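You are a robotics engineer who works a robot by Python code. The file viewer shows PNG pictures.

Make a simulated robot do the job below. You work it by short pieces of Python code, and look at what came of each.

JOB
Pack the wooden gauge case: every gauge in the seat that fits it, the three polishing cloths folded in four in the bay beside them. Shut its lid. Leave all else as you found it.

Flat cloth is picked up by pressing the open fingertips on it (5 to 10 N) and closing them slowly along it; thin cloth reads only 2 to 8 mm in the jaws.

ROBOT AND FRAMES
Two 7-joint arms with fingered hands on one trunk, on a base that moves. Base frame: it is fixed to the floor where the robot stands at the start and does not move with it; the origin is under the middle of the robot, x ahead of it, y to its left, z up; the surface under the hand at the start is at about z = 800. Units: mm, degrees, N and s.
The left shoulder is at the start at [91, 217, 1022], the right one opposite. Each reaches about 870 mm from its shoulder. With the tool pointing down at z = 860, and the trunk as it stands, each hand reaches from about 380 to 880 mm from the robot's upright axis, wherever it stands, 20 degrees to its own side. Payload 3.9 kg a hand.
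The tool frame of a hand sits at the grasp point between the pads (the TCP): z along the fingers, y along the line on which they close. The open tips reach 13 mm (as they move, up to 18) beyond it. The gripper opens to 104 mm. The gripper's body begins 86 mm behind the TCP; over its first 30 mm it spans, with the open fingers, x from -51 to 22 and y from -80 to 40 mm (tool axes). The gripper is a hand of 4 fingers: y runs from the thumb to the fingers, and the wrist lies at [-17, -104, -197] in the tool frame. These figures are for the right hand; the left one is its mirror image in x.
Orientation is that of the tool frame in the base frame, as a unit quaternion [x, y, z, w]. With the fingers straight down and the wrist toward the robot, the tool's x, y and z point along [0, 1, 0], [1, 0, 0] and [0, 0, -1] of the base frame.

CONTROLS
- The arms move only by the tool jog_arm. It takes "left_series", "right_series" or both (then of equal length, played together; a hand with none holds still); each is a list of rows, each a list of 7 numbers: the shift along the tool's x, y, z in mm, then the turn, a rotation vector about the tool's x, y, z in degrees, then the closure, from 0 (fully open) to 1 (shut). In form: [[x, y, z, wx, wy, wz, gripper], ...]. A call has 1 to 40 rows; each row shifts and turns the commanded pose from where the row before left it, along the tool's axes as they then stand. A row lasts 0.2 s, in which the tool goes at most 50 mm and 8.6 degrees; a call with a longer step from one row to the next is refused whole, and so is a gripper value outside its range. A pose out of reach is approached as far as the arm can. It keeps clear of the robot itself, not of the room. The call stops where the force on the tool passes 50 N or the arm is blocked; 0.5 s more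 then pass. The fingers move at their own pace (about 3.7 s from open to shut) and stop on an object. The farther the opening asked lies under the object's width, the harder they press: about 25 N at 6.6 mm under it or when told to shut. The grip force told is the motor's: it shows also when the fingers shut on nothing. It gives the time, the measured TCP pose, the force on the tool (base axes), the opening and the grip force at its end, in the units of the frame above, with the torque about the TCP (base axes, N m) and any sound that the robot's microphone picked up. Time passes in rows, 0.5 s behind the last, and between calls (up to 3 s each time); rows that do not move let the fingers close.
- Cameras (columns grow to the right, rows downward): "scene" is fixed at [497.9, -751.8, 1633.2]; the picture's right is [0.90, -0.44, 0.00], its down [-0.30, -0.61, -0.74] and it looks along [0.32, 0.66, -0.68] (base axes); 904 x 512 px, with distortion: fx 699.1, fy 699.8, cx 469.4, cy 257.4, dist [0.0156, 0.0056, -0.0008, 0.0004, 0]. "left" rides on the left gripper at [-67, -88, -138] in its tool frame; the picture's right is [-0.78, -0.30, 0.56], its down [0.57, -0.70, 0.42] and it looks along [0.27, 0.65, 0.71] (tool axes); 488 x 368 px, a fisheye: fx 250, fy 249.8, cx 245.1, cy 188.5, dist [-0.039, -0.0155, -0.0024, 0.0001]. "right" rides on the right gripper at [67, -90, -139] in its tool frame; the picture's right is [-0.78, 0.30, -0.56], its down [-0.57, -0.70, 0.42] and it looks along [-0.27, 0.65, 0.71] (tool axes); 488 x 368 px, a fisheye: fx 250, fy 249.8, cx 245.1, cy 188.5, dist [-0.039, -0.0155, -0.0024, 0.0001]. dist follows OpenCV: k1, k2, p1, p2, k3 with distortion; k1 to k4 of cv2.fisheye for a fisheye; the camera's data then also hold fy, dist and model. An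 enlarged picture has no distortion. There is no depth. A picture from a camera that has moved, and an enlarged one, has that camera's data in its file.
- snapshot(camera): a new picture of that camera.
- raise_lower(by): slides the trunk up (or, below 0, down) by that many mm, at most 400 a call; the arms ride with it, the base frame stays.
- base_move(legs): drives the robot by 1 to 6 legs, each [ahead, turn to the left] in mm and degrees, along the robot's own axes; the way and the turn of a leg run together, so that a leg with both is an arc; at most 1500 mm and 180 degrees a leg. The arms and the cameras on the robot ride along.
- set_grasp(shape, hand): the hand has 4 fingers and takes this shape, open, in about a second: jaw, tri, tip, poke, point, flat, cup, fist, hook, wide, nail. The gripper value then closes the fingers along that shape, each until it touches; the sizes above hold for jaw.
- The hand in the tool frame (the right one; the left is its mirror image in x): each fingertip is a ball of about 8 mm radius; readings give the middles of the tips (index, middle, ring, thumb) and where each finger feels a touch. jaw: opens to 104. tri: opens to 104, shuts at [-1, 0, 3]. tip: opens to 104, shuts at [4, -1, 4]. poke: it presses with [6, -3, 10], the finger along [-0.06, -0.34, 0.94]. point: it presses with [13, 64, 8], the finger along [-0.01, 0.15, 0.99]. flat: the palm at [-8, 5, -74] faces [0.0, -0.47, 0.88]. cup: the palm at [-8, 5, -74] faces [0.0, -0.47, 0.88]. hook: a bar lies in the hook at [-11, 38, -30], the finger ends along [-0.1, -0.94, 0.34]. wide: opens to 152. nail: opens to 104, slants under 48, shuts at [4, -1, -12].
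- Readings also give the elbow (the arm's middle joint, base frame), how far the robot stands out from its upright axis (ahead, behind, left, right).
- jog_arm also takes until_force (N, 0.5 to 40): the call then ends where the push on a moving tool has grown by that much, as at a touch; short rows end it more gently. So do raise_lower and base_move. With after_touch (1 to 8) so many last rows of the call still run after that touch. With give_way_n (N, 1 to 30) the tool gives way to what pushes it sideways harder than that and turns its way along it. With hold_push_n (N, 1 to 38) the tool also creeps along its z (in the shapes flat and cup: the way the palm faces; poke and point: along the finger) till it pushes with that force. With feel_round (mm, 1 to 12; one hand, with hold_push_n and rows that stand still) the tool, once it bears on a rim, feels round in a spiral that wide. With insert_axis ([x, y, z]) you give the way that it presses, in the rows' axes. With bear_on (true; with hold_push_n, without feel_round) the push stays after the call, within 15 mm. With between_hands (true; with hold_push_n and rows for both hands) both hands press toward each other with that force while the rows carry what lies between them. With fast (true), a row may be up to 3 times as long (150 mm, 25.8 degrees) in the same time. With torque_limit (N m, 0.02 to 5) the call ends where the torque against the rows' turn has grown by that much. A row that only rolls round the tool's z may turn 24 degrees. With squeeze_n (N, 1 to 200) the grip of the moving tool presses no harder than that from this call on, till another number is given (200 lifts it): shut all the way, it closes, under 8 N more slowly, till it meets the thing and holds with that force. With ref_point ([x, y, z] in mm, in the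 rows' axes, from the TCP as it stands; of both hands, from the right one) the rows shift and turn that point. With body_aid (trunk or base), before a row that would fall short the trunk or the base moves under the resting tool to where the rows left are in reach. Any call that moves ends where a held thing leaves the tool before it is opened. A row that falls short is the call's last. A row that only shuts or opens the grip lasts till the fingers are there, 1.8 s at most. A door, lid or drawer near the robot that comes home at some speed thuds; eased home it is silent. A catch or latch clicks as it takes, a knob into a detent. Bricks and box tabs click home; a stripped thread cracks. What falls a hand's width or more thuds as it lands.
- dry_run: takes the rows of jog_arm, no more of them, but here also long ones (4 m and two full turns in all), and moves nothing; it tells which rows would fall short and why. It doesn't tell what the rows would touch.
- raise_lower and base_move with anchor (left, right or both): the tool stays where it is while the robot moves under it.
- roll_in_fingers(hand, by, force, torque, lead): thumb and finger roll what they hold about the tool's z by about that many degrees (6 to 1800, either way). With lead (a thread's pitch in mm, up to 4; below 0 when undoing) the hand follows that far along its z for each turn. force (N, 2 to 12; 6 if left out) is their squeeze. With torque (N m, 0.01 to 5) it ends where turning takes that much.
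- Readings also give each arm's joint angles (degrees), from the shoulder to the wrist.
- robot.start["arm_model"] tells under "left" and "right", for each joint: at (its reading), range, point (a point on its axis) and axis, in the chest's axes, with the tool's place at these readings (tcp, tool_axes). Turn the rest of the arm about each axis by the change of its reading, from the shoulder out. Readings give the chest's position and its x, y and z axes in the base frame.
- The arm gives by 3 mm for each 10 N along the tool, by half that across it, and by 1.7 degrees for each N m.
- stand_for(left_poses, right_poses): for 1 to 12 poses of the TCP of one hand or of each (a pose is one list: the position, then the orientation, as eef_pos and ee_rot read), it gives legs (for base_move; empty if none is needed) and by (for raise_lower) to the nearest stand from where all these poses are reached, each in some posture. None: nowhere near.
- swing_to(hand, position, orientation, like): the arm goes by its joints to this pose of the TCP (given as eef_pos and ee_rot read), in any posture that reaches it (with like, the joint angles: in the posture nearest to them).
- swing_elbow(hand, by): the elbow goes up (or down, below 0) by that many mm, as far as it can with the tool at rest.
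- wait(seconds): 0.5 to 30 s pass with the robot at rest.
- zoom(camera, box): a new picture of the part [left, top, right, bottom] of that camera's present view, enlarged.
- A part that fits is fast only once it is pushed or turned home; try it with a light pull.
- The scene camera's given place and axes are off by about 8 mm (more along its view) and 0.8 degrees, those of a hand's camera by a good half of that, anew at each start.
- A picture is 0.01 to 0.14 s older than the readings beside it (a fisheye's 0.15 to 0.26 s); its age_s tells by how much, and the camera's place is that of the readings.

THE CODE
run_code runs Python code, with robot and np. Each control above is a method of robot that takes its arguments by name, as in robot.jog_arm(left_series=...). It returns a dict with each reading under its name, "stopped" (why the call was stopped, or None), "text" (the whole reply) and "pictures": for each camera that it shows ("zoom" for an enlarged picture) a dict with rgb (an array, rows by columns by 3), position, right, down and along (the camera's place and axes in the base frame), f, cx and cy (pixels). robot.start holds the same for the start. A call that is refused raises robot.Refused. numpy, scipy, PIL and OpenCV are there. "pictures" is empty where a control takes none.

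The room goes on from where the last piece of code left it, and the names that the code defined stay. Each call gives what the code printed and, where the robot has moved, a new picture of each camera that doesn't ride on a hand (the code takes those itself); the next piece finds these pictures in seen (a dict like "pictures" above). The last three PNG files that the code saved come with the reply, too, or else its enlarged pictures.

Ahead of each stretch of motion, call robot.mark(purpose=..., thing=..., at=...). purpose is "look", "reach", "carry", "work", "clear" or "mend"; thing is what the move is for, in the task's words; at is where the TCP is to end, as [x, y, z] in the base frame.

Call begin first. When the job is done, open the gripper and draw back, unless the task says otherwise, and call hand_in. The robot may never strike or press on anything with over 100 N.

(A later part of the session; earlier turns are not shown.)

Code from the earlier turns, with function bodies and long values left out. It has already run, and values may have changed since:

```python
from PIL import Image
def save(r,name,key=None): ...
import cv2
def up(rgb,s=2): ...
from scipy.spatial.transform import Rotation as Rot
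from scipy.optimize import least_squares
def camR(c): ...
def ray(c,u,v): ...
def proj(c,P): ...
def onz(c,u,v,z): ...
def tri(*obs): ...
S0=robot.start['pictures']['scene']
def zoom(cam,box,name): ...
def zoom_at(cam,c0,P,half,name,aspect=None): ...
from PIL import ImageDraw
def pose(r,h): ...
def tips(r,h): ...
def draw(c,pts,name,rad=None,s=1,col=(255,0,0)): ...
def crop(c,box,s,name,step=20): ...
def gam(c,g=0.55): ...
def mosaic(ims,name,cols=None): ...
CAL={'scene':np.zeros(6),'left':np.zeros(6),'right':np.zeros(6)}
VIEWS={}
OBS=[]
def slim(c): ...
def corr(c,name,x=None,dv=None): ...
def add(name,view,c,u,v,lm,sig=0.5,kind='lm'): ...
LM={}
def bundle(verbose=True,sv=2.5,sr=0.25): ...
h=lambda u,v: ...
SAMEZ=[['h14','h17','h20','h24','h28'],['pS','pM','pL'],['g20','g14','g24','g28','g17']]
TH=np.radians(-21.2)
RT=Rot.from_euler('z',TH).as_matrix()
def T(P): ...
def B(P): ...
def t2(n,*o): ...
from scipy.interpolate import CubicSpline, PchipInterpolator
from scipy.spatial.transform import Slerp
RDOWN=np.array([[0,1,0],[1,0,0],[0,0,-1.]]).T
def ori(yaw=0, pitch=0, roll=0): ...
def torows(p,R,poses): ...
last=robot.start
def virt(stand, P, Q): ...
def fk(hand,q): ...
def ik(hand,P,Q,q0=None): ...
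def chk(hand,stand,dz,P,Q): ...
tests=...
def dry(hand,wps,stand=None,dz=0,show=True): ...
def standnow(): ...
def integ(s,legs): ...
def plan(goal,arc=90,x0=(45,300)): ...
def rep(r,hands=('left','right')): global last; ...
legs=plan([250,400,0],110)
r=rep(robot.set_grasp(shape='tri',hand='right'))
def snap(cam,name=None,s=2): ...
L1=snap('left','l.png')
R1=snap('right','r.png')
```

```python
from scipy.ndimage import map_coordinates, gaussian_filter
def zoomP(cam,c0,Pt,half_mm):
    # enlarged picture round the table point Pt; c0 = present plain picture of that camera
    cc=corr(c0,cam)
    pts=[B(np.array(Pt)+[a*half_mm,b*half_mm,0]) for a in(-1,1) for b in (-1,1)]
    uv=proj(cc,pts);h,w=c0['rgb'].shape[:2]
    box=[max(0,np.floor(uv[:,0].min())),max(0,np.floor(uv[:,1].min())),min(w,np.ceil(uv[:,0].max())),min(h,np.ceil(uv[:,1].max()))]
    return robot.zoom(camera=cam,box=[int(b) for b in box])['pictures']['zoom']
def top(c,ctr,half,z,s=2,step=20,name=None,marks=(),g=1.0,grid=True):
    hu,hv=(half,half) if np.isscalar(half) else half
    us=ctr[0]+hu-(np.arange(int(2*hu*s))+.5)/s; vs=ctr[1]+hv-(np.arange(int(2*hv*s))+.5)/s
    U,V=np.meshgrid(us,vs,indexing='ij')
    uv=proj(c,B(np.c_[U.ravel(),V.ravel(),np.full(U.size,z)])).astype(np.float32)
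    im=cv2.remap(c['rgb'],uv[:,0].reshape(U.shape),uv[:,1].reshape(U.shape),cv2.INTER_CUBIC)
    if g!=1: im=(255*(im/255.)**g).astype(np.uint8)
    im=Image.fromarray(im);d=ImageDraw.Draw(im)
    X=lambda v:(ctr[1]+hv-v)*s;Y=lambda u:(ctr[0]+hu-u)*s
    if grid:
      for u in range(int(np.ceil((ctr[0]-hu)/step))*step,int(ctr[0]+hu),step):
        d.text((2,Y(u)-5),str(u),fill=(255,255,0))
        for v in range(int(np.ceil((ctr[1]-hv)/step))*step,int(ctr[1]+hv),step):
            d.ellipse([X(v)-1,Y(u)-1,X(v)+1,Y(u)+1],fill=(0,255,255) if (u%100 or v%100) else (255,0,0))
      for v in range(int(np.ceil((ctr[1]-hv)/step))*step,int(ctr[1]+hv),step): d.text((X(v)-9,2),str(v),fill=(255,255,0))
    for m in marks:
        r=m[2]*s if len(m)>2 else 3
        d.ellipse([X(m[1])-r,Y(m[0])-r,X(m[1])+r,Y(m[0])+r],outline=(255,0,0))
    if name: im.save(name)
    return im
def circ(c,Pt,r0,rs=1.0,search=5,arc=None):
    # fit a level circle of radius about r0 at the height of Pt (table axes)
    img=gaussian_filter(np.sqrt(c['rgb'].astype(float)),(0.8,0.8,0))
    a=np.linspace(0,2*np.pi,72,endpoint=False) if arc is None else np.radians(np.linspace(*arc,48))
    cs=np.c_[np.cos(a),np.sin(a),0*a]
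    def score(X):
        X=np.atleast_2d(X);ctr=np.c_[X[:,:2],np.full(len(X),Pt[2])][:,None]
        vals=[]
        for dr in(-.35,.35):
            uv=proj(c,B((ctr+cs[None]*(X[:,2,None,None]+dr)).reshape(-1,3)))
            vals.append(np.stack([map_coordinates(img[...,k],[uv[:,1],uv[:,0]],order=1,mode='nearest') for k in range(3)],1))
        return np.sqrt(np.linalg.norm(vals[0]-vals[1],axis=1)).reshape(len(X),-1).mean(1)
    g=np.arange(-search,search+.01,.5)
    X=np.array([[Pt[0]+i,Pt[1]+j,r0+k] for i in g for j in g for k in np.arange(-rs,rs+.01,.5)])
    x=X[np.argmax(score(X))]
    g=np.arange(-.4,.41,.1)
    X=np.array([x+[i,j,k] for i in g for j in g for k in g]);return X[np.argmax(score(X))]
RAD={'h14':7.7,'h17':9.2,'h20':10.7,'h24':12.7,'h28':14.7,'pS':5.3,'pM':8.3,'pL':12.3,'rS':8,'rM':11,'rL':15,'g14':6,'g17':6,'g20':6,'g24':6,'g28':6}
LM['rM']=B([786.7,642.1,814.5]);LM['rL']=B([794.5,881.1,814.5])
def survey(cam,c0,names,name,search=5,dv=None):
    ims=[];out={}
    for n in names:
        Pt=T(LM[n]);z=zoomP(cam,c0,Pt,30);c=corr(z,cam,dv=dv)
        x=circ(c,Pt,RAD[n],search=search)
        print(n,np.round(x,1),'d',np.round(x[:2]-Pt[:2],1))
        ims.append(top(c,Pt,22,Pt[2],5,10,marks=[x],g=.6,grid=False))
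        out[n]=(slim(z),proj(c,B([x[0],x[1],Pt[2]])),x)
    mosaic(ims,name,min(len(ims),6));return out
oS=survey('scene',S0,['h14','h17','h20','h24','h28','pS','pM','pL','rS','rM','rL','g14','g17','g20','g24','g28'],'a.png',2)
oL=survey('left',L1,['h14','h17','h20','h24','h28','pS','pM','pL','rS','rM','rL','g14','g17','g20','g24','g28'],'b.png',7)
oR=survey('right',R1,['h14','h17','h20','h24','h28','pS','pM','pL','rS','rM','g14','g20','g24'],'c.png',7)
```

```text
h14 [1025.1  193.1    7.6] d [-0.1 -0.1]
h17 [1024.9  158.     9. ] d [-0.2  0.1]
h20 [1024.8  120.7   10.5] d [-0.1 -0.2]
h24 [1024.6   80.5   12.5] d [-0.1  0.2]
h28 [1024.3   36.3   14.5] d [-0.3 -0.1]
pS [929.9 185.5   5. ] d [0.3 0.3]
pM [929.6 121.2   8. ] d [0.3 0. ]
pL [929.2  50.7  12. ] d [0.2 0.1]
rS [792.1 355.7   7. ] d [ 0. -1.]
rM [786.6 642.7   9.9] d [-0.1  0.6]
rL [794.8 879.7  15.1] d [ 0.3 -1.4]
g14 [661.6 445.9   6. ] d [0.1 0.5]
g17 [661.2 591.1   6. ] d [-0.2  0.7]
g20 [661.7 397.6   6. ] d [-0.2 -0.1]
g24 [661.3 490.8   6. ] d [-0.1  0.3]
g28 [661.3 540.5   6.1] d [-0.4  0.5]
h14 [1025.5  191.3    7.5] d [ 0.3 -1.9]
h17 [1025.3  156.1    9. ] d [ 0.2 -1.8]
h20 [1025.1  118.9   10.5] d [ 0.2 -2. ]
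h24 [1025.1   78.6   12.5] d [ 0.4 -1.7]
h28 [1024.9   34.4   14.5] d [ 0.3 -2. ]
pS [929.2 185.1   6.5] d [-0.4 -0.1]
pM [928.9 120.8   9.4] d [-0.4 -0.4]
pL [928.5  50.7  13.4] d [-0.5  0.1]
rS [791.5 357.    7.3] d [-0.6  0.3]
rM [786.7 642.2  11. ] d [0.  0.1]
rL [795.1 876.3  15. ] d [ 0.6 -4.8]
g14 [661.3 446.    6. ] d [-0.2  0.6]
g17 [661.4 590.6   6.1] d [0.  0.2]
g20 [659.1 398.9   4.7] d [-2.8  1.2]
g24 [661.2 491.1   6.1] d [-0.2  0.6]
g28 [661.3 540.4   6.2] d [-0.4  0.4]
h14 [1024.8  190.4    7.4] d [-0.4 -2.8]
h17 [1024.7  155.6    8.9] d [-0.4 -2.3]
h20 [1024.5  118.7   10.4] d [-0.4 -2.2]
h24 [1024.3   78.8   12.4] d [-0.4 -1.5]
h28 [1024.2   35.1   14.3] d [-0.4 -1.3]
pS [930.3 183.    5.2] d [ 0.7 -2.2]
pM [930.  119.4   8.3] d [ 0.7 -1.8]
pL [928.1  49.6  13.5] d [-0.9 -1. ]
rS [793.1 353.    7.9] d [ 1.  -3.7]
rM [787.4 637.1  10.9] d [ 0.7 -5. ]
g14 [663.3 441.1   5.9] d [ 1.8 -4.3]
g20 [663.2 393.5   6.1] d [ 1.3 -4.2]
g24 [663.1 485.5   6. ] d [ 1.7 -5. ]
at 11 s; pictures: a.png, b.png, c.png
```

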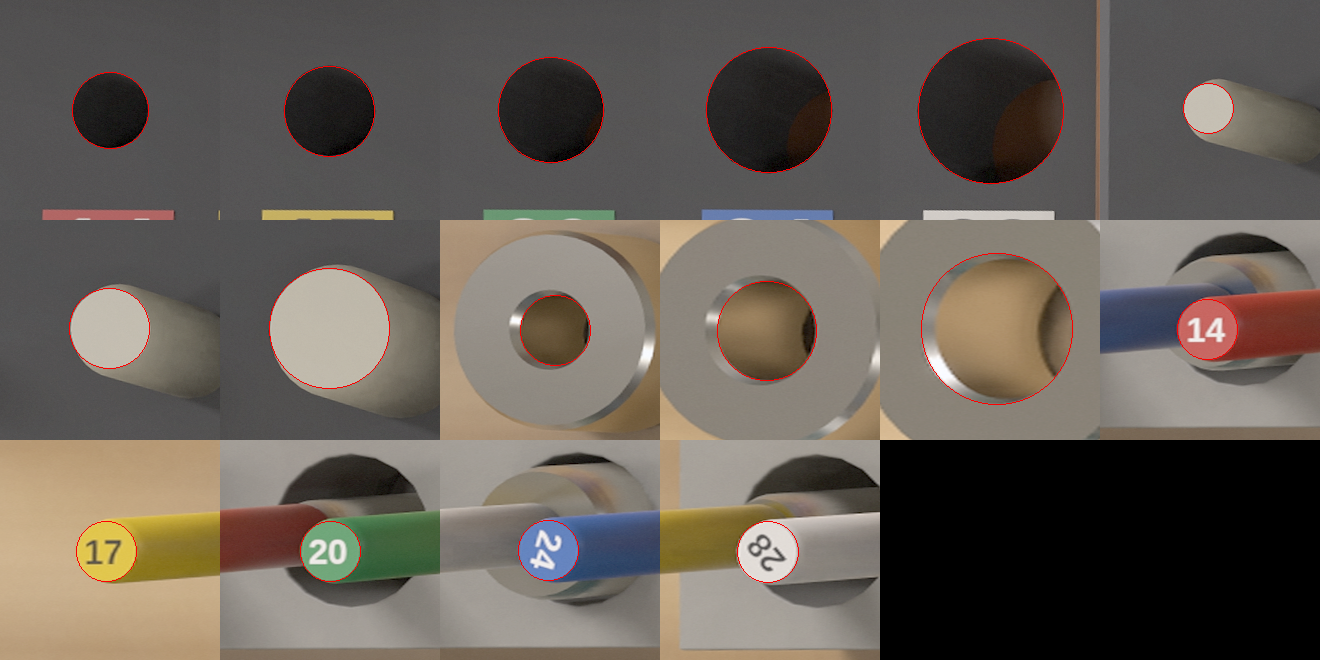

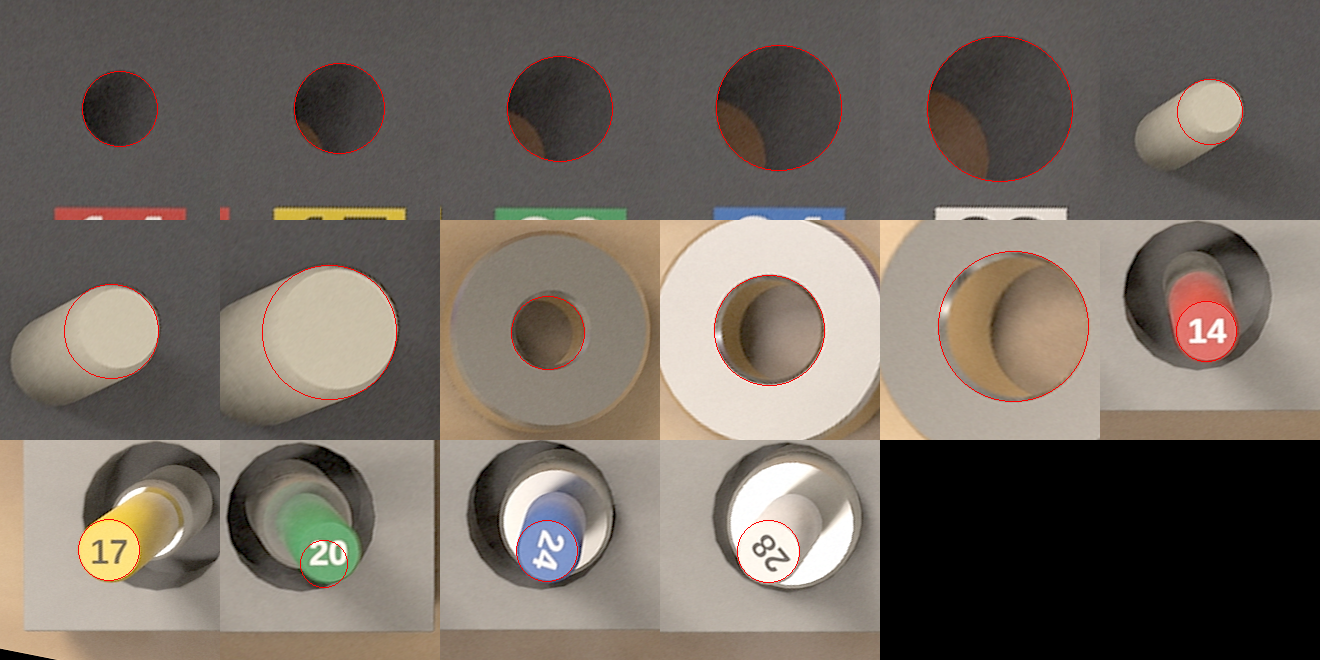

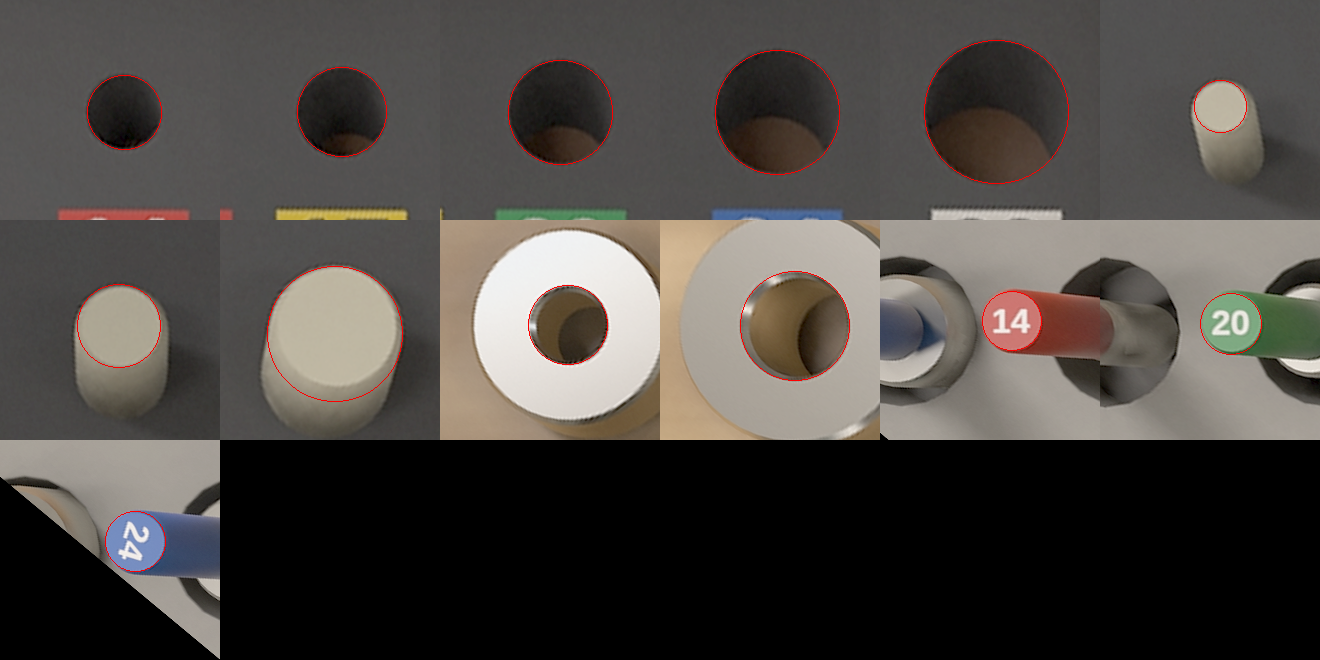

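```python
def addall(cam,view,o,skip=(),fix={},sig=.35):
    for n,(z,uv,x) in o.items():
        if n in skip: continue
        if n in fix: uv=proj(corr(z,cam),B([*fix[n],T(LM[n])[2]]))
        add(cam,view,z,*uv,n,sig)
OBS[:]=[o for o in OBS if not(o['name']=='scene' and o['kind']=='lm')]
addall('scene',None,oS,fix={'rS':(792.1,356.5),'rM':(786.7,644.1)})
addall('left','L1',oL,skip=('pS','pM','pL','g20'),fix={'rS':(792.1,356.5)})
addall('right','R1',oR,skip=('pL',))
SAMEZ.append(['rS','rM','rL'])
bundle()
for l in sorted(LM): print(l,T(LM[l]))
def path(p,R,g,wps,v=42,w=7.5,ease=True):
    # flowing path through waypoints (P base, Q, grip or None)
    Ps=[p]+[np.array(x[0],float) for x in wps];Qs=[R]+[x[1] for x in wps];gs=[g]
    for x in wps: gs.append(gs[-1] if x[2] is None else x[2])
    dur=[max(np.linalg.norm(Ps[i+1]-Ps[i])/v,Rot.from_matrix(Qs[i].T@Qs[i+1]).magnitude()*57.3/w,1e-3) for i in range(len(wps))]
    t=np.r_[0,np.cumsum(dur)]
    fp=PchipInterpolator(t,T(np.array(Ps)));sl=Slerp(t,Rot.from_matrix(np.array(Qs)))
    return t,fp,sl,gs
def sample(pa,n,ease=True):
    t,fp,sl,gs=pa
    wgt=np.ones(n)
    if ease and n>=4: wgt[0]=wgt[-1]=.5
    if ease and n>=8: wgt[0]=wgt[-1]=.35;wgt[1]=wgt[-2]=.75
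    s=np.clip(np.cumsum(wgt)/wgt.sum()*t[-1],0,t[-1])
    return [(B(fp(x)),sl(x).as_matrix(),float(np.clip(np.interp(x,t,gs),0,1))) for x in s]
G={'left':0.0,'right':0.0}
def go(left=None,right=None,v=42,w=7.5,nmin=1,hold=0,ease=True,test=False,show=True,**kw):
    # waypoints in table axes: (P,Q,grip); P or Q None = keep
    pas={}
    for h,wps in (('left',left),('right',right)):
        if wps is None: continue
        p,R=pose(last,h);W=[];P0,Q0=p,R
        for P,Q,g in wps:
            P0=P0 if P is None else B(P);Q0=Q0 if Q is None else Q;W.append((P0,Q0,g))
        pas[h]=(p,R,path(p,R,G[h],W,v,w))
    n=max(nmin,max(int(np.ceil(x[2][0][-1])) for x in pas.values()))
    while True:
        ser={h:torows(p,R,sample(pa,n,ease)) for h,(p,R,pa) in pas.items()}
        if all(np.linalg.norm(r[:3])<=min(49.5,v*1.2) and np.linalg.norm(r[3:6])<=8.5 for s in ser.values() for r in s): break
        n+=1
    for h in ser: ser[h]+=[[0.]*6+[ser[h][-1][6]]]*hold
    args={h+'_series':s for h,s in ser.items()}
    if test:
        t=robot.dry_run(**args)['text'];print(n,'rows:',[l for l in t.split('\n') if 'fingertips' not in l]);return 'fall short' not in t
    r=robot.jog_arm(**args,**kw)
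    for h in ser: G[h]=ser[h][-1][6]
    if show:
        rep(r,tuple(ser))
        extra=[l for l in r['text'].split('\n') if not l.startswith(('left_','right_','clock','trunk','robot x','stands','chest'))]
        if extra: print('  >',extra)
    else: globals()['last']=r
    return r
def gw(w): return float(np.clip(1-w/104,0,1))
g=T(LM['g14'])
wp=[([700,300,1080],ori(12),gw(60)),([g[0],g[1],905],ori(20),gw(40))]
if go(right=wp,test=True):
    r=go(right=wp);print(r['right_fingertips'],r['right_joint angles'])
R2=snap('right','r.png')
```

```text
left None [ 534.3  125.2 1078.1] [-0.8  1.4  0.4]
   right R0 rS [-1.2  0.  -1.2]
scene [5.62, -6.12, 3.37, 0.19, -0.21, 0.17]
left [0.52, 2.24, -11.28, -0.06, 0.41, 0.42]
right [0.87, -2.86, 7.06, 0.25, -0.29, -0.0]
L0 [0.76, -0.41, -3.44, -0.06, 0.05, -0.06]
L1 [0.21, -1.52, -1.84, 0.11, 0.02, 0.05]
R0 [-1.02, 0.33, 2.1, -0.05, -0.06, 0.09]
R1 [-0.63, 1.41, 2.57, 0.01, -0.04, 0.04]
g14 [777.3 176.  867.9]
g17 [829.2 311.1 867.9]
g20 [760.  131.2 867.9]
g24 [793.3 218.  867.9]
g28 [811.1 264.2 867.9]
h14 [1025.2 -191.1  827.7]
h17 [1012.4 -223.8  827.7]
h20 [ 998.9 -258.3  827.7]
h24 [ 984.3 -295.8  827.6]
h28 [ 968.3 -336.7  827.6]
pL [ 884.5 -289.1  847.9]
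pM [ 910.4 -223.5  847.8]
pS [ 933.7 -163.8  847.9]
rL [1056.9  530.2  813.1]
rM [964.8 314.4 813.1]
rS [867.   45.7 813. ]
cost 18.22722095988034
g14 [661.1 445.2 867.9]
g17 [660.6 589.9 867.9]
g20 [661.1 397.1 867.9]
g24 [660.8 490.1 867.9]
g28 [660.6 539.6 867.9]
h14 [1025.   192.5  827.7]
h17 [1024.8  157.5  827.7]
h20 [1024.7  120.4  827.7]
h24 [1024.6   80.2  827.6]
h28 [1024.5   36.2  827.6]
pL [929.2  50.3 847.9]
pM [929.6 120.9 847.8]
pS [929.8 184.9 847.9]
rL [793.6 876.5 813.1]
rM [785.8 642.  813.1]
rS [791.8 356.2 813. ]
14 rows: ['right hand would fall short: row 7, 8, 9, 10, 11, 12, 13 (row 7: joint 4, 6 at its end (1 is at the shoulder); short by 20.0 mm and 1.0 degrees; another posture of the arm reaches the last pose; with body_aid the robot looks for a place from which the rows are in reach)']
at 11 s; pictures: scene, r.png
```

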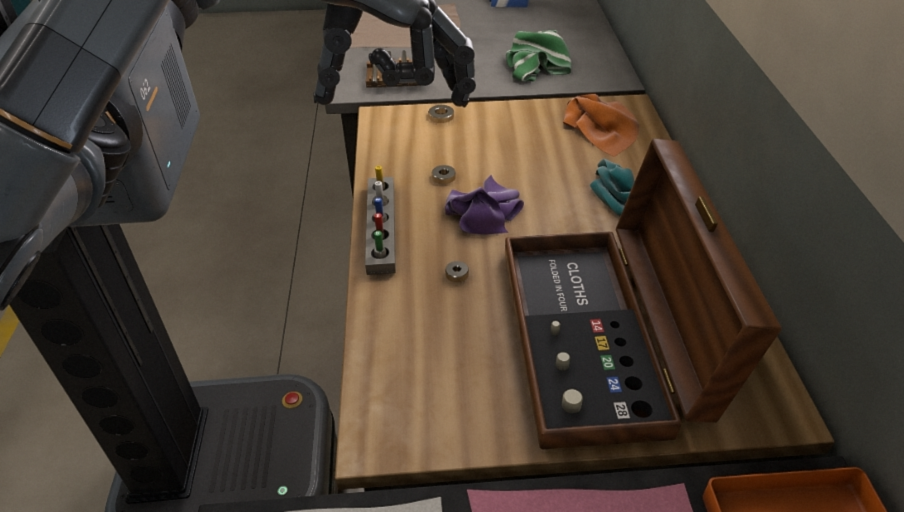

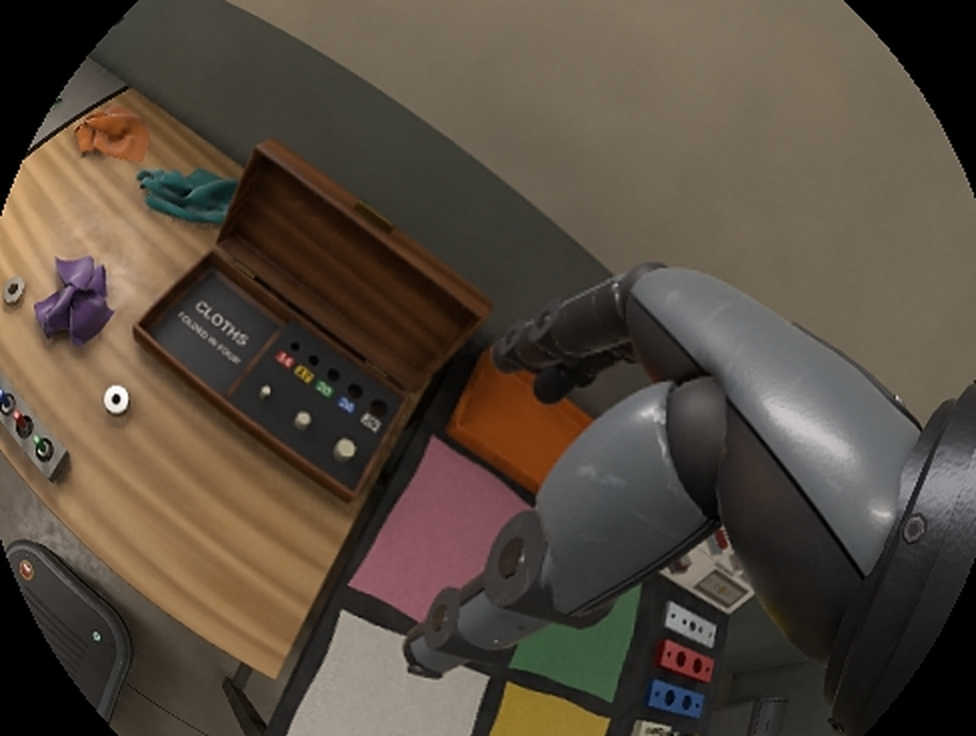

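```python
g=T(LM['g14'])
robot.mark(purpose='reach',thing='plug gauge 14',at=B([g[0],g[1],856]).tolist())
for via in ([780,260,1080],[800,300,1020]):
    wp=[(via,ori(15),gw(70)),([g[0]+20,g[1]-10,935],ori(20),gw(48)),([g[0],g[1],900],ori(20),gw(40))]
    if go(right=wp,test=True):
        r=go(right=wp,hold=1);print(r['right_fingertips'],r['right_joint angles']);break
R2=snap('right','r.png')
```

```text
16 rows: ['every row is in reach']
t=14.9 stopped: None
  right T [661.6 444.3 900. ] ypr [20.1  0.2 -0.2] F [0.1 0.1 0.2] w 38.9 gf 0.1 {}
  > ["right joints allow a turn about the tool's z of: [80.0, -260.0]"]
[[8.9, 27.2, 4.0], [-11.2, 27.8, 3.6], [-30.5, -7.2, -54.1], [-0.1, -27.9, 2.7]] [51.0, 42.8, -76.4, 137.0, 21.1, -88.4, 80.7]
at 15 s; pictures: scene, r.png
```

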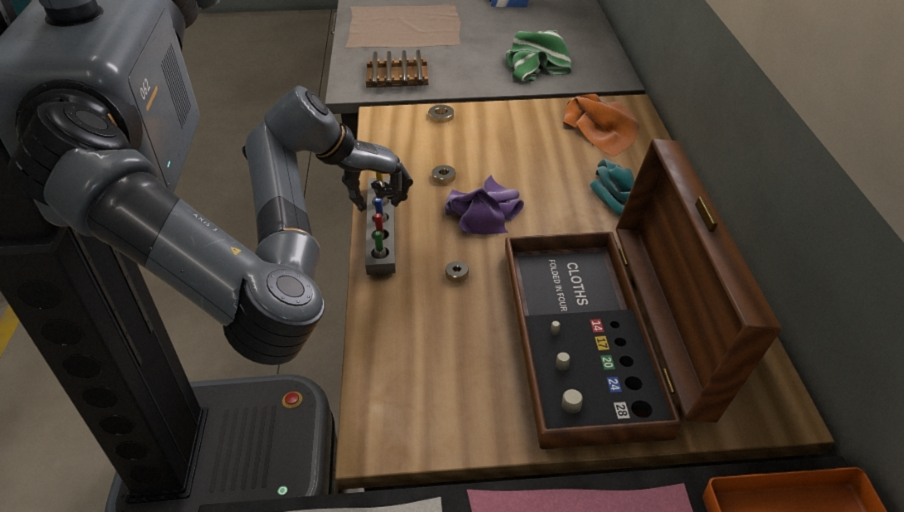

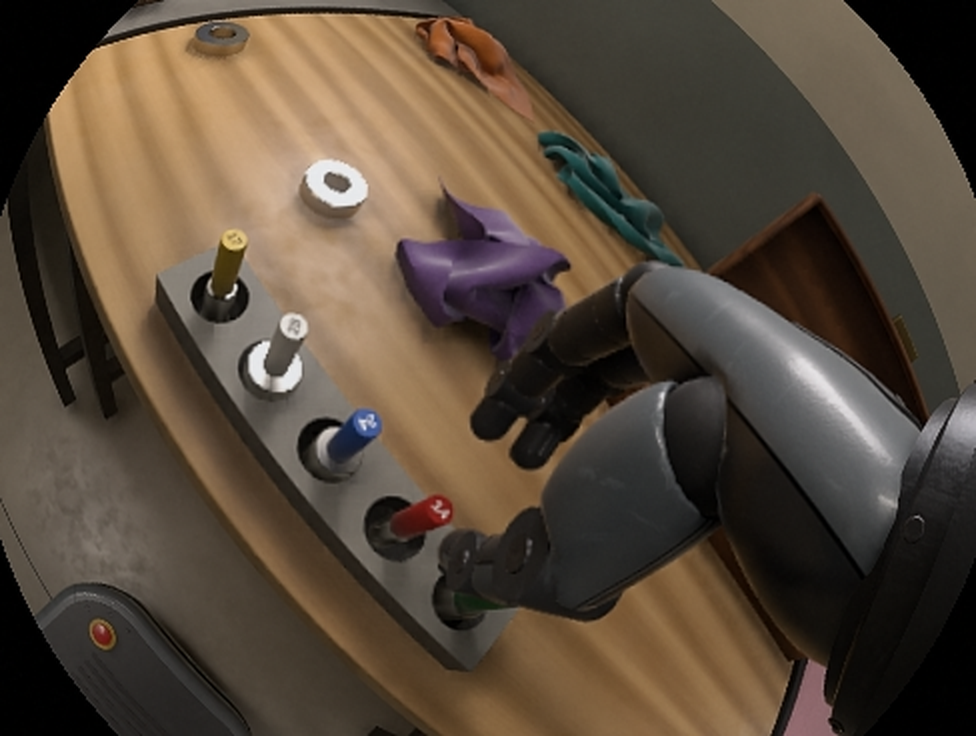

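```python
print(T(last['right_elbow']))
oR2=survey('right',R2,['g14','g17','g24','g28','rM','rL'],'c.png',7)
zt=zoom('right',[205,185,295,300],'a.png'); draw(corr(gam(zt),'right'),tips(last,'right'),'a.png',8,2)
zs=zoom('scene',[335,160,425,215],'b.png'); draw(corr(gam(zs),'scene'),tips(last,'right'),'b.png',8)
```

```text
[ 563.1   46.9 1051.1]
g14 [659.  446.1   5.9] d [-2.1  0.9]
g17 [658.  589.2   5.9] d [-2.6 -0.7]
g24 [658.6 490.4   5.9] d [-2.2  0.3]
g28 [658.2 539.4   5.9] d [-2.4 -0.2]
rM [782.9 642.1  10.9] d [-2.9  0.1]
rL [790.4 876.7  15. ] d [-3.2  0.2]
at 15 s; pictures: c.png, a.png, b.png
```

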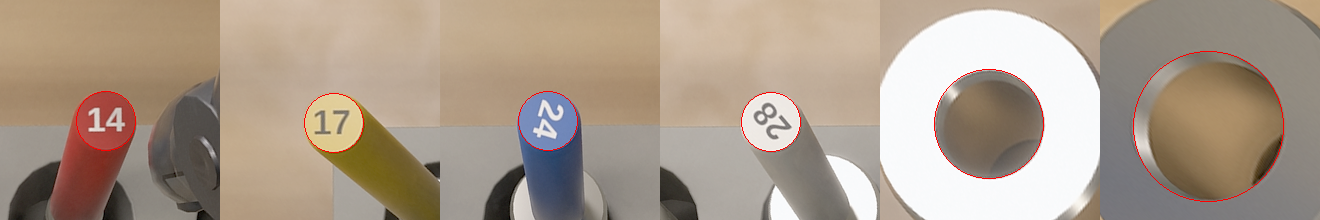

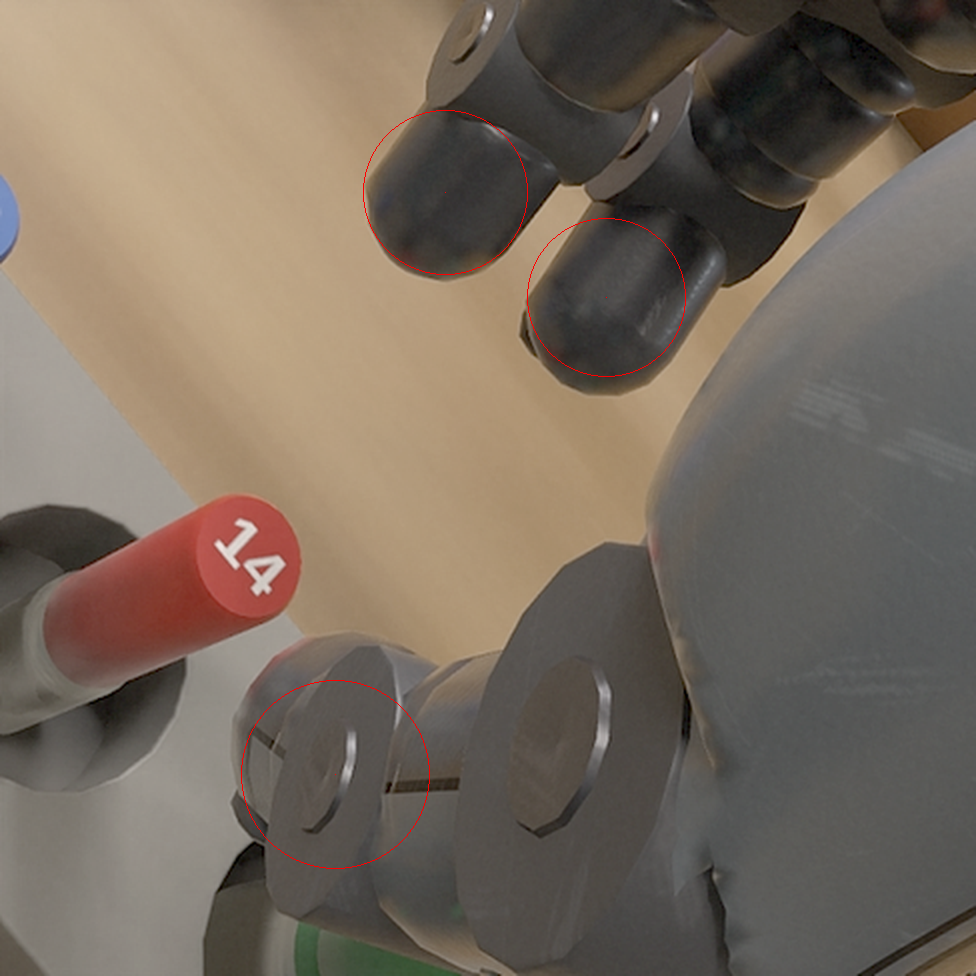

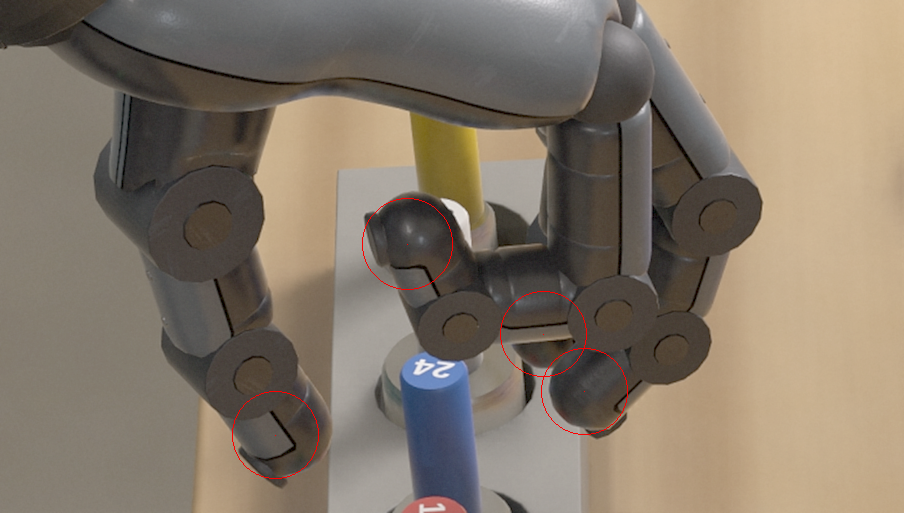

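```python
addall('right','R2',oR2,sig=.2)
tr=tips(last,'right')
add('right',None,zt,*h(446,199),tr[0],.5,'own');add('right',None,zt,*h(607,313),tr[1],.5,'own')
add('scene','R2',zs,594,387,tr[1],.6,'tip');add('scene','R2',zs,549,324,tr[0],.8,'tip');add('scene','R2',zs,414,234,tr[2],.8,'tip')
bundle(False);print({k:np.round(v,2).tolist() for k,v in CAL.items()},VIEWS['R2'])
def told(c,cam,uv,z): return T(onz(corr(c,cam),*uv,z))
zt14=(LM['g14']-VIEWS['R2'][:3])[2]
g=told(oR2['g14'][0],'right',oR2['g14'][1],zt14);print(g,T(LM['g14']),T(LM['h14']))
def tcp_for(Pt,Q,off): return T(B(Pt)-Q@np.array(off,float))
Q=ori(20);P=tcp_for([g[0],g[1],g[2]-12],Q,[-1,-0.5,0]);print(P)
r=go(right=[([P[0],P[1],P[2]+20],Q,gw(36)),(P,Q,gw(30))],v=15)
r=go(right=[(None,None,1.0)],squeeze_n=15,hold=1)
print(r['right_fingertips'],r['right_ft_torque'])
R3=snap('right','r.png')
zs=zoom('scene',[335,180,425,250],'b.png')
```

```text
{'scene': [5.95, -5.86, 4.19, 0.18, -0.26, 0.2], 'left': [0.49, 2.12, -11.14, -0.09, 0.41, 0.43], 'right': [0.84, -3.76, 6.96, 0.14, -0.29, -0.01]} [ 0.7 -0.5  1.4 -0.   0.1 -0.2]
[660.3 446.1 866.2] [660.5 445.4 867.6] [1024.3  192.9  826.9]
[660.4 447.2 854.2]
t=16.2 stopped: None
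  right T [659.4 448.2 854.3] ypr [20.1 -0.3  0.2] F [ 0.  -0.3  0.2] w 29.2 gf 0.1 {}
  > ["right joints allow a turn about the tool's z of: [40.0, -260.0]"]
t=18.3 stopped: None
  right T [659.4 448.2 854. ] ypr [20.1 -0.3  0.2] F [ 0.1 -0.2  0.1] w 4.8 gf 14.8 {'right_mean force': [-0.09, -0.21, 0.29], 'right_touch': [[2.6, 6.1, 2.6], [-6.7, 4.7, 3.5], None, [-0.8, -4.7, 3.4]]}
  > ["right joints allow a turn about the tool's z of: [40.0, -260.0]"]
[[7.4, 8.0, 3.8], [-11.0, 7.8, 3.3], [-30.0, -6.9, -60.6], [0.9, -10.7, 2.0]] [0.03, 0.0, 0.02]
at 18 s; pictures: scene, r.png, b.png
```

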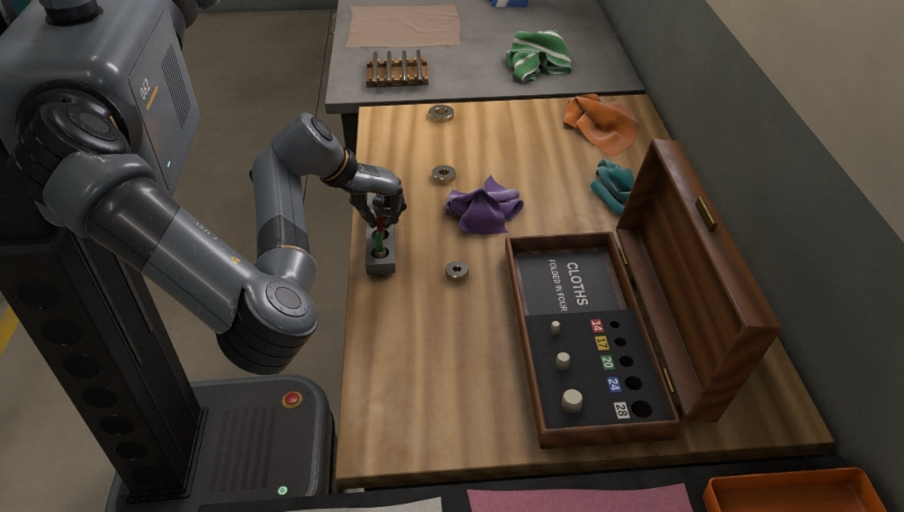

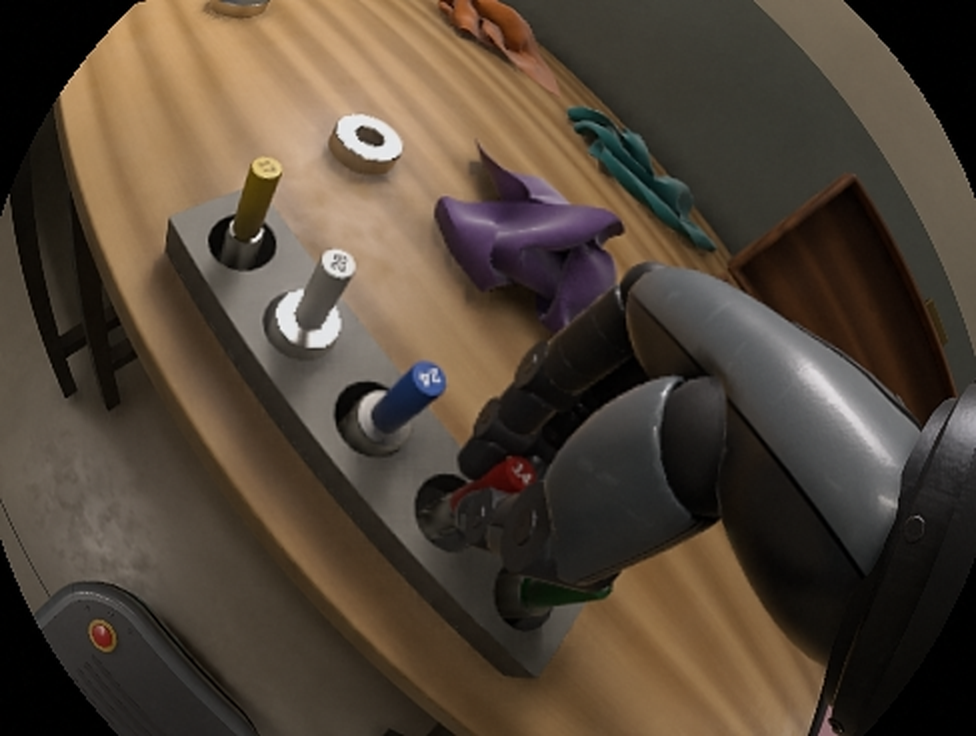

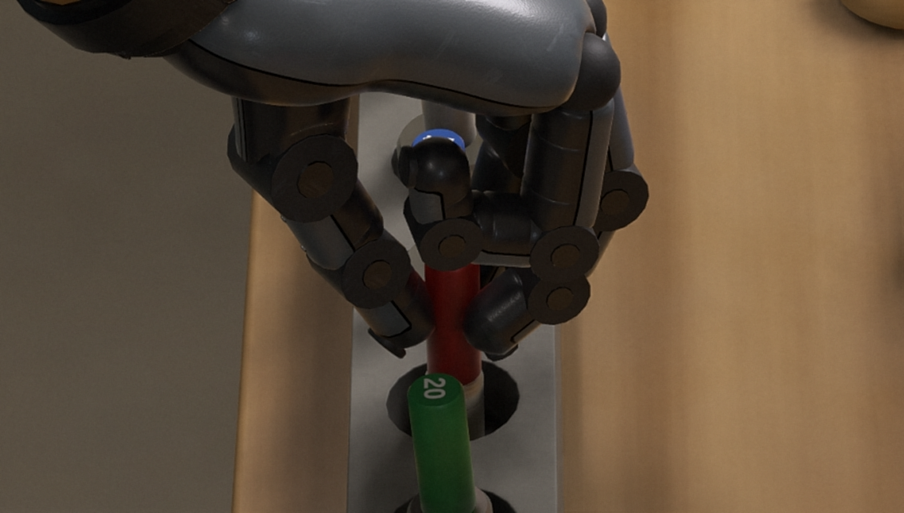

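```python
CMD={'left':None,'right':(B([659.9,448.1,854.2]),ori(19.9,-0.2,0.2))}
def cur(h):
    p,R=pose(last,h)
    if CMD[h] is not None and np.linalg.norm(CMD[h][0]-p)<4: return CMD[h]
    return p,R
def go(left=None,right=None,v=42,w=7.5,nmin=1,hold=0,ease=True,test=False,show=True,check=True,tail=None,**kw):
    # waypoints in table axes: (P,Q,grip); P or Q None = keep
    pas={}
    for h,wps in (('left',left),('right',right)):
        if wps is None: continue
        p,R=cur(h);W=[];P0,Q0=p,R
        for P,Q,g in wps:
            P0=P0 if P is None else B(P);Q0=Q0 if Q is None else Q;W.append((P0,Q0,g))
        pas[h]=(p,R,path(p,R,G[h],W,v,w),W[-1])
    n=max(nmin,max(int(np.ceil(x[2][0][-1]-1e-2)) for x in pas.values()),1)
    while True:
        ser={h:torows(x[0],x[1],sample(x[2],n,ease)) for h,x in pas.items()}
        if all(np.linalg.norm(r[:3])<=min(49.5,v*1.2) and np.linalg.norm(r[3:6])<=8.5 for s in ser.values() for r in s): break
        n+=1
    for h in ser: ser[h]+=[[0.]*6+[ser[h][-1][6]]]*hold
    args={h+'_series':s for h,s in ser.items()}
    if test or (check and n>3):
        t=robot.dry_run(**args)['text'];ok='fall short' not in t
        if test or not ok: print(n,'rows:',[l for l in t.split('\n') if 'fingertips' not in l])
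        if test: return ok
        if not ok: raise RuntimeError('out of reach')
    r=robot.jog_arm(**args,**kw)
    for h in ser:
        G[h]=ser[h][-1][6]
        CMD[h]=None if (r['stopped'] or 'hold_push_n' in kw or 'give_way_n' in kw) else pas[h][3][:2]
    if show:
        rep(r,tuple(ser))
        extra=[l for l in r['text'].split('\n') if not l.startswith(('left_','right_','left joints','right joints','clock','trunk','robot x','stands','chest'))]
        if extra: print('  >',extra)
    else: globals()['last']=r
    return r
def here(h): return T(cur(h)[0])
OFF=[-1.4,1.1,0]
Q=ori(-20);hh=T(LM['h14']);P=tcp_for([hh[0],hh[1],888],Q,OFF);p0=here('right')
robot.mark(purpose='carry',thing='plug gauge 14',at=B([P[0],P[1],858]).tolist())
r=go(right=[(p0+[0,0,35],None,None),(p0+[25,-5,72],None,None),([880,290,935],ori(-8),None),([P[0]-12,P[1]+6,912],Q,None),(P,Q,None)],v=36,hold=1)
R4=snap('right','r.png');print(r['right_fingertips'])
za=zoom('right',[195,215,275,295],'a.png');zb=zoom('scene',[570,270,660,340],'b.png')
```

```text
t=22.1 stopped: None
  right T [1024.4  195.3  888.8] ypr [-20.2   0.3   0.1] F [-0.   0.1 -0.1] w 5.2 gf 14.9 {'right_touch': [[2.8, 5.8, 2.8], [-7.2, 4.6, 2.7], None, [-1.1, -5.7, 3.3]]}
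[[7.6, 8.9, 3.0], [-11.0, 7.8, 3.3], [-29.8, -5.4, -64.3], [0.9, -10.7, 2.0]]
at 22 s; pictures: scene, r.png, a.png, b.png
```

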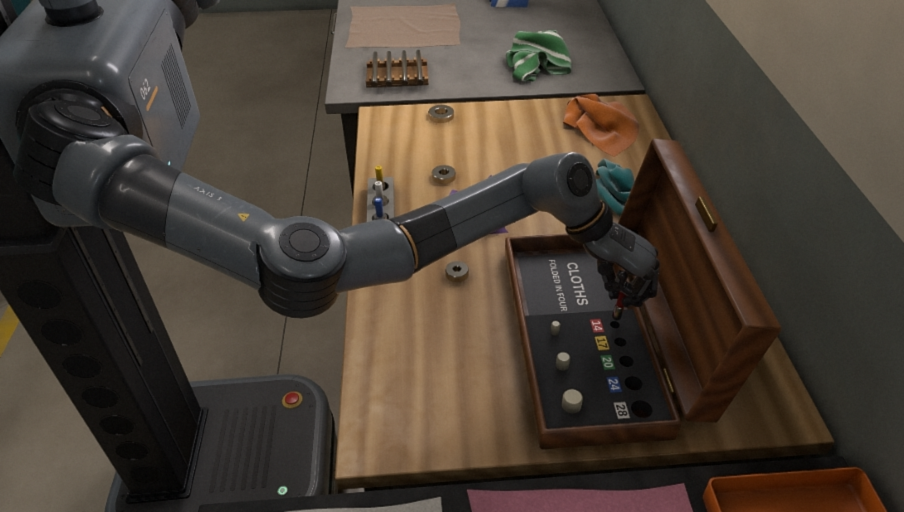

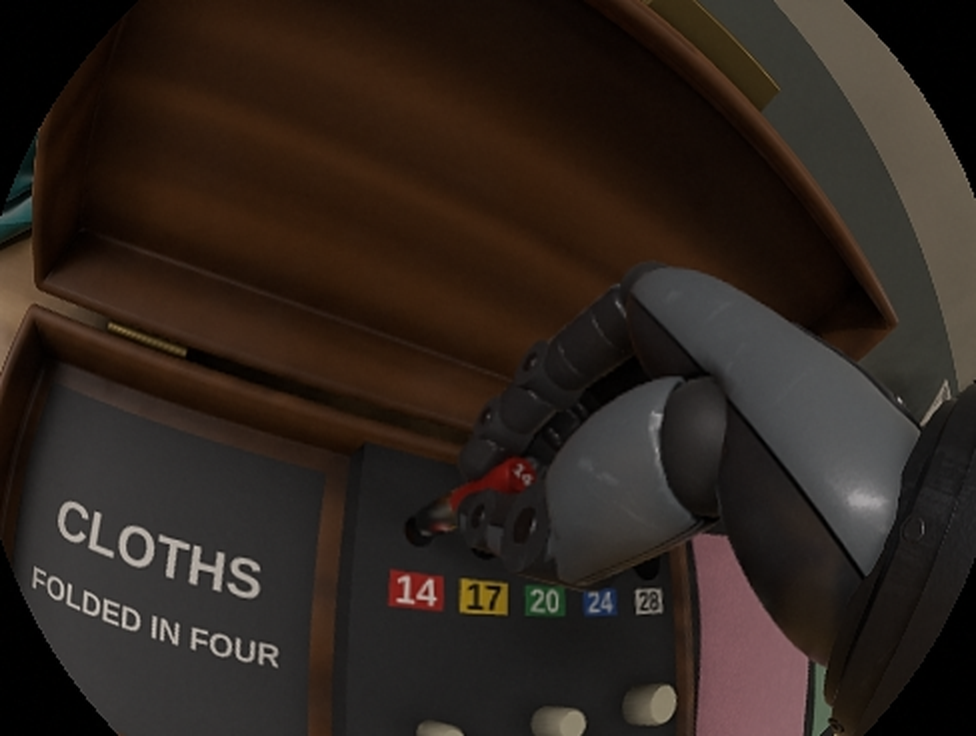

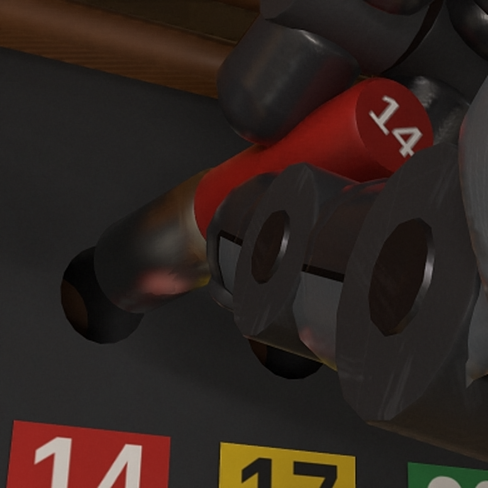

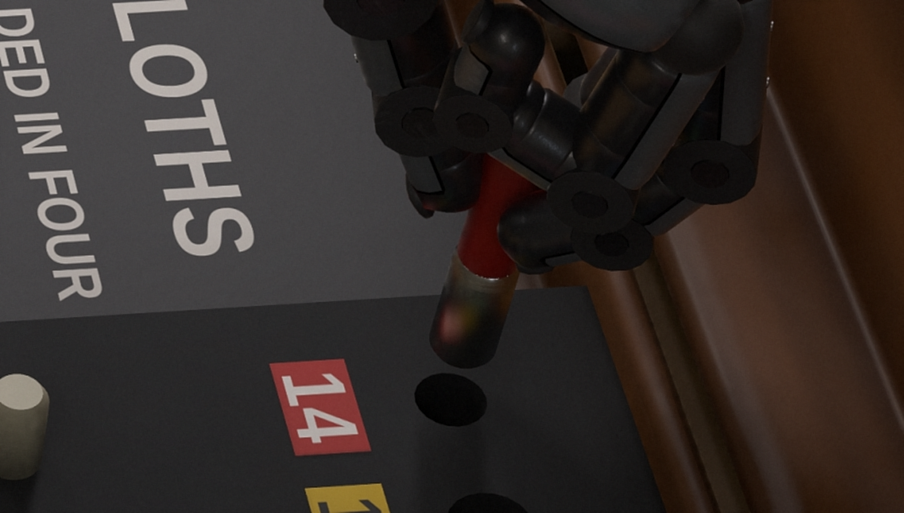

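```python
from scipy.optimize import minimize
def plug_edges(c,x,d,L=65.,Lb=25.,topc=True):
    # x: bottom centre (table axes) and lean du,dv per unit height. Returns points and outward normals
    a=np.array([x[3],x[4],1.]);a/=np.linalg.norm(a);b=np.array(x[:3]);cam=T(c['position'])
    vdir=b-cam;vdir/=np.linalg.norm(vdir);s=np.cross(a,vdir);s/=np.linalg.norm(s);f=np.cross(s,a)
    P=[];N=[]
    for sg in(-1,1):
        for t in np.linspace(2,Lb-2,12): P.append(b+a*t+sg*s*d/2);N.append(sg*s)
        for t in np.linspace(Lb+8,L-1,12): P.append(b+a*t+sg*s*6);N.append(sg*s)
    return np.array(P),np.array(N),(a,b,s,f)
def plug_outline(c,x,d,L=65.,Lb=25.):
    P,N,(a,b,s,f)=plug_edges(c,x,d,L,Lb)
    P=list(P);N=list(N)
    for t in np.linspace(0,2*np.pi,40,endpoint=False):
        n=np.cos(t)*s+np.sin(t)*f
        P.append(b+a*L+6*n);N.append(n)
        P.append(b+a*1+d/2*n);N.append(n)
    return np.array(P),np.array(N)
def plug_fit(cs,x0,d,L=65.):
    ims=[gaussian_filter(np.sqrt(c['rgb'].astype(float)),(1.0,1.0,0)) for c in cs]
    def sc(x):
        tot=0
        for c,im in zip(cs,ims):
            P,N=plug_outline(c,x,d,L);v=[]
            for e in(-.3,.3):
                uv=proj(c,B(P+e*N));v.append(np.stack([map_coordinates(im[...,k],[uv[:,1],uv[:,0]],order=1,mode='nearest') for k in range(3)],1))
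            tot+=np.sqrt(np.minimum(np.linalg.norm(v[0]-v[1],axis=1),2.0)).mean()
        return -tot
    rng=np.random.default_rng(0);sd=np.array([1.5,1.5,1.5,.03,.03]);mu=np.array(x0,float)
    for it in range(14):
        X=mu+sd*rng.standard_normal((160 if it<3 else 60,5));s=np.array([sc(x) for x in X]);E=X[np.argsort(s)[:8]]
        mu=E.mean(0);sd=np.maximum(.5*sd+.5*E.std(0),[.05,.05,.05,.001,.001])
    return mu,-sc(mu)
def dots(c,P,s=1.5,g=.5):
    im=Image.fromarray(gam(c,g)['rgb']);im=im.resize((int(im.width*s),int(im.height*s)),Image.BICUBIC);d=ImageDraw.Draw(im)
    for u,v in (proj(c,B(P))+.5)*s-.5: d.ellipse([u-1,v-1,u+1,v+1],fill=(0,255,0))
    return im
def ring_pts(Pt,r,n=40): a=np.linspace(0,2*np.pi,n,endpoint=False);return np.array(Pt)+r*np.c_[np.cos(a),np.sin(a),0*a]
hh=T(LM['h14']);CA=corr(za,'right');CB=corr(zb,'scene')
xa=circ(CA,hh,7.5,rs=0,search=5,arc=(20,240));xb=circ(CB,hh,7.5,rs=0,search=2);print(xa,xb,hh)
dv=np.r_[B([hh[0]-xa[0],hh[1]-xa[1],0]),0,0,0];CA=corr(za,'right',dv=dv)
P,e=tri((CA,136,268),(CB,465,342));print(T(P),e)
x,s=plug_fit([CA,CB],[*T(P),0,0],14);print(x[:3]-hh,np.degrees(x[3:]),s)
mosaic([dots(c,np.r_[plug_outline(c,x,14)[0],ring_pts(hh,7.5)]) for c in (CA,CB)],'a.png',1)
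```

```text
[1021.3  192.5    7.4] [1024.2  193.1    7.5] [1024.3  192.9  826.9]
[1025.2  195.1  842.2] [0.5 0.5]
[ 1.   2.1 13.9] [2.2 0.3] 1.8551396836679197
at 22 s; pictures: a.png
```

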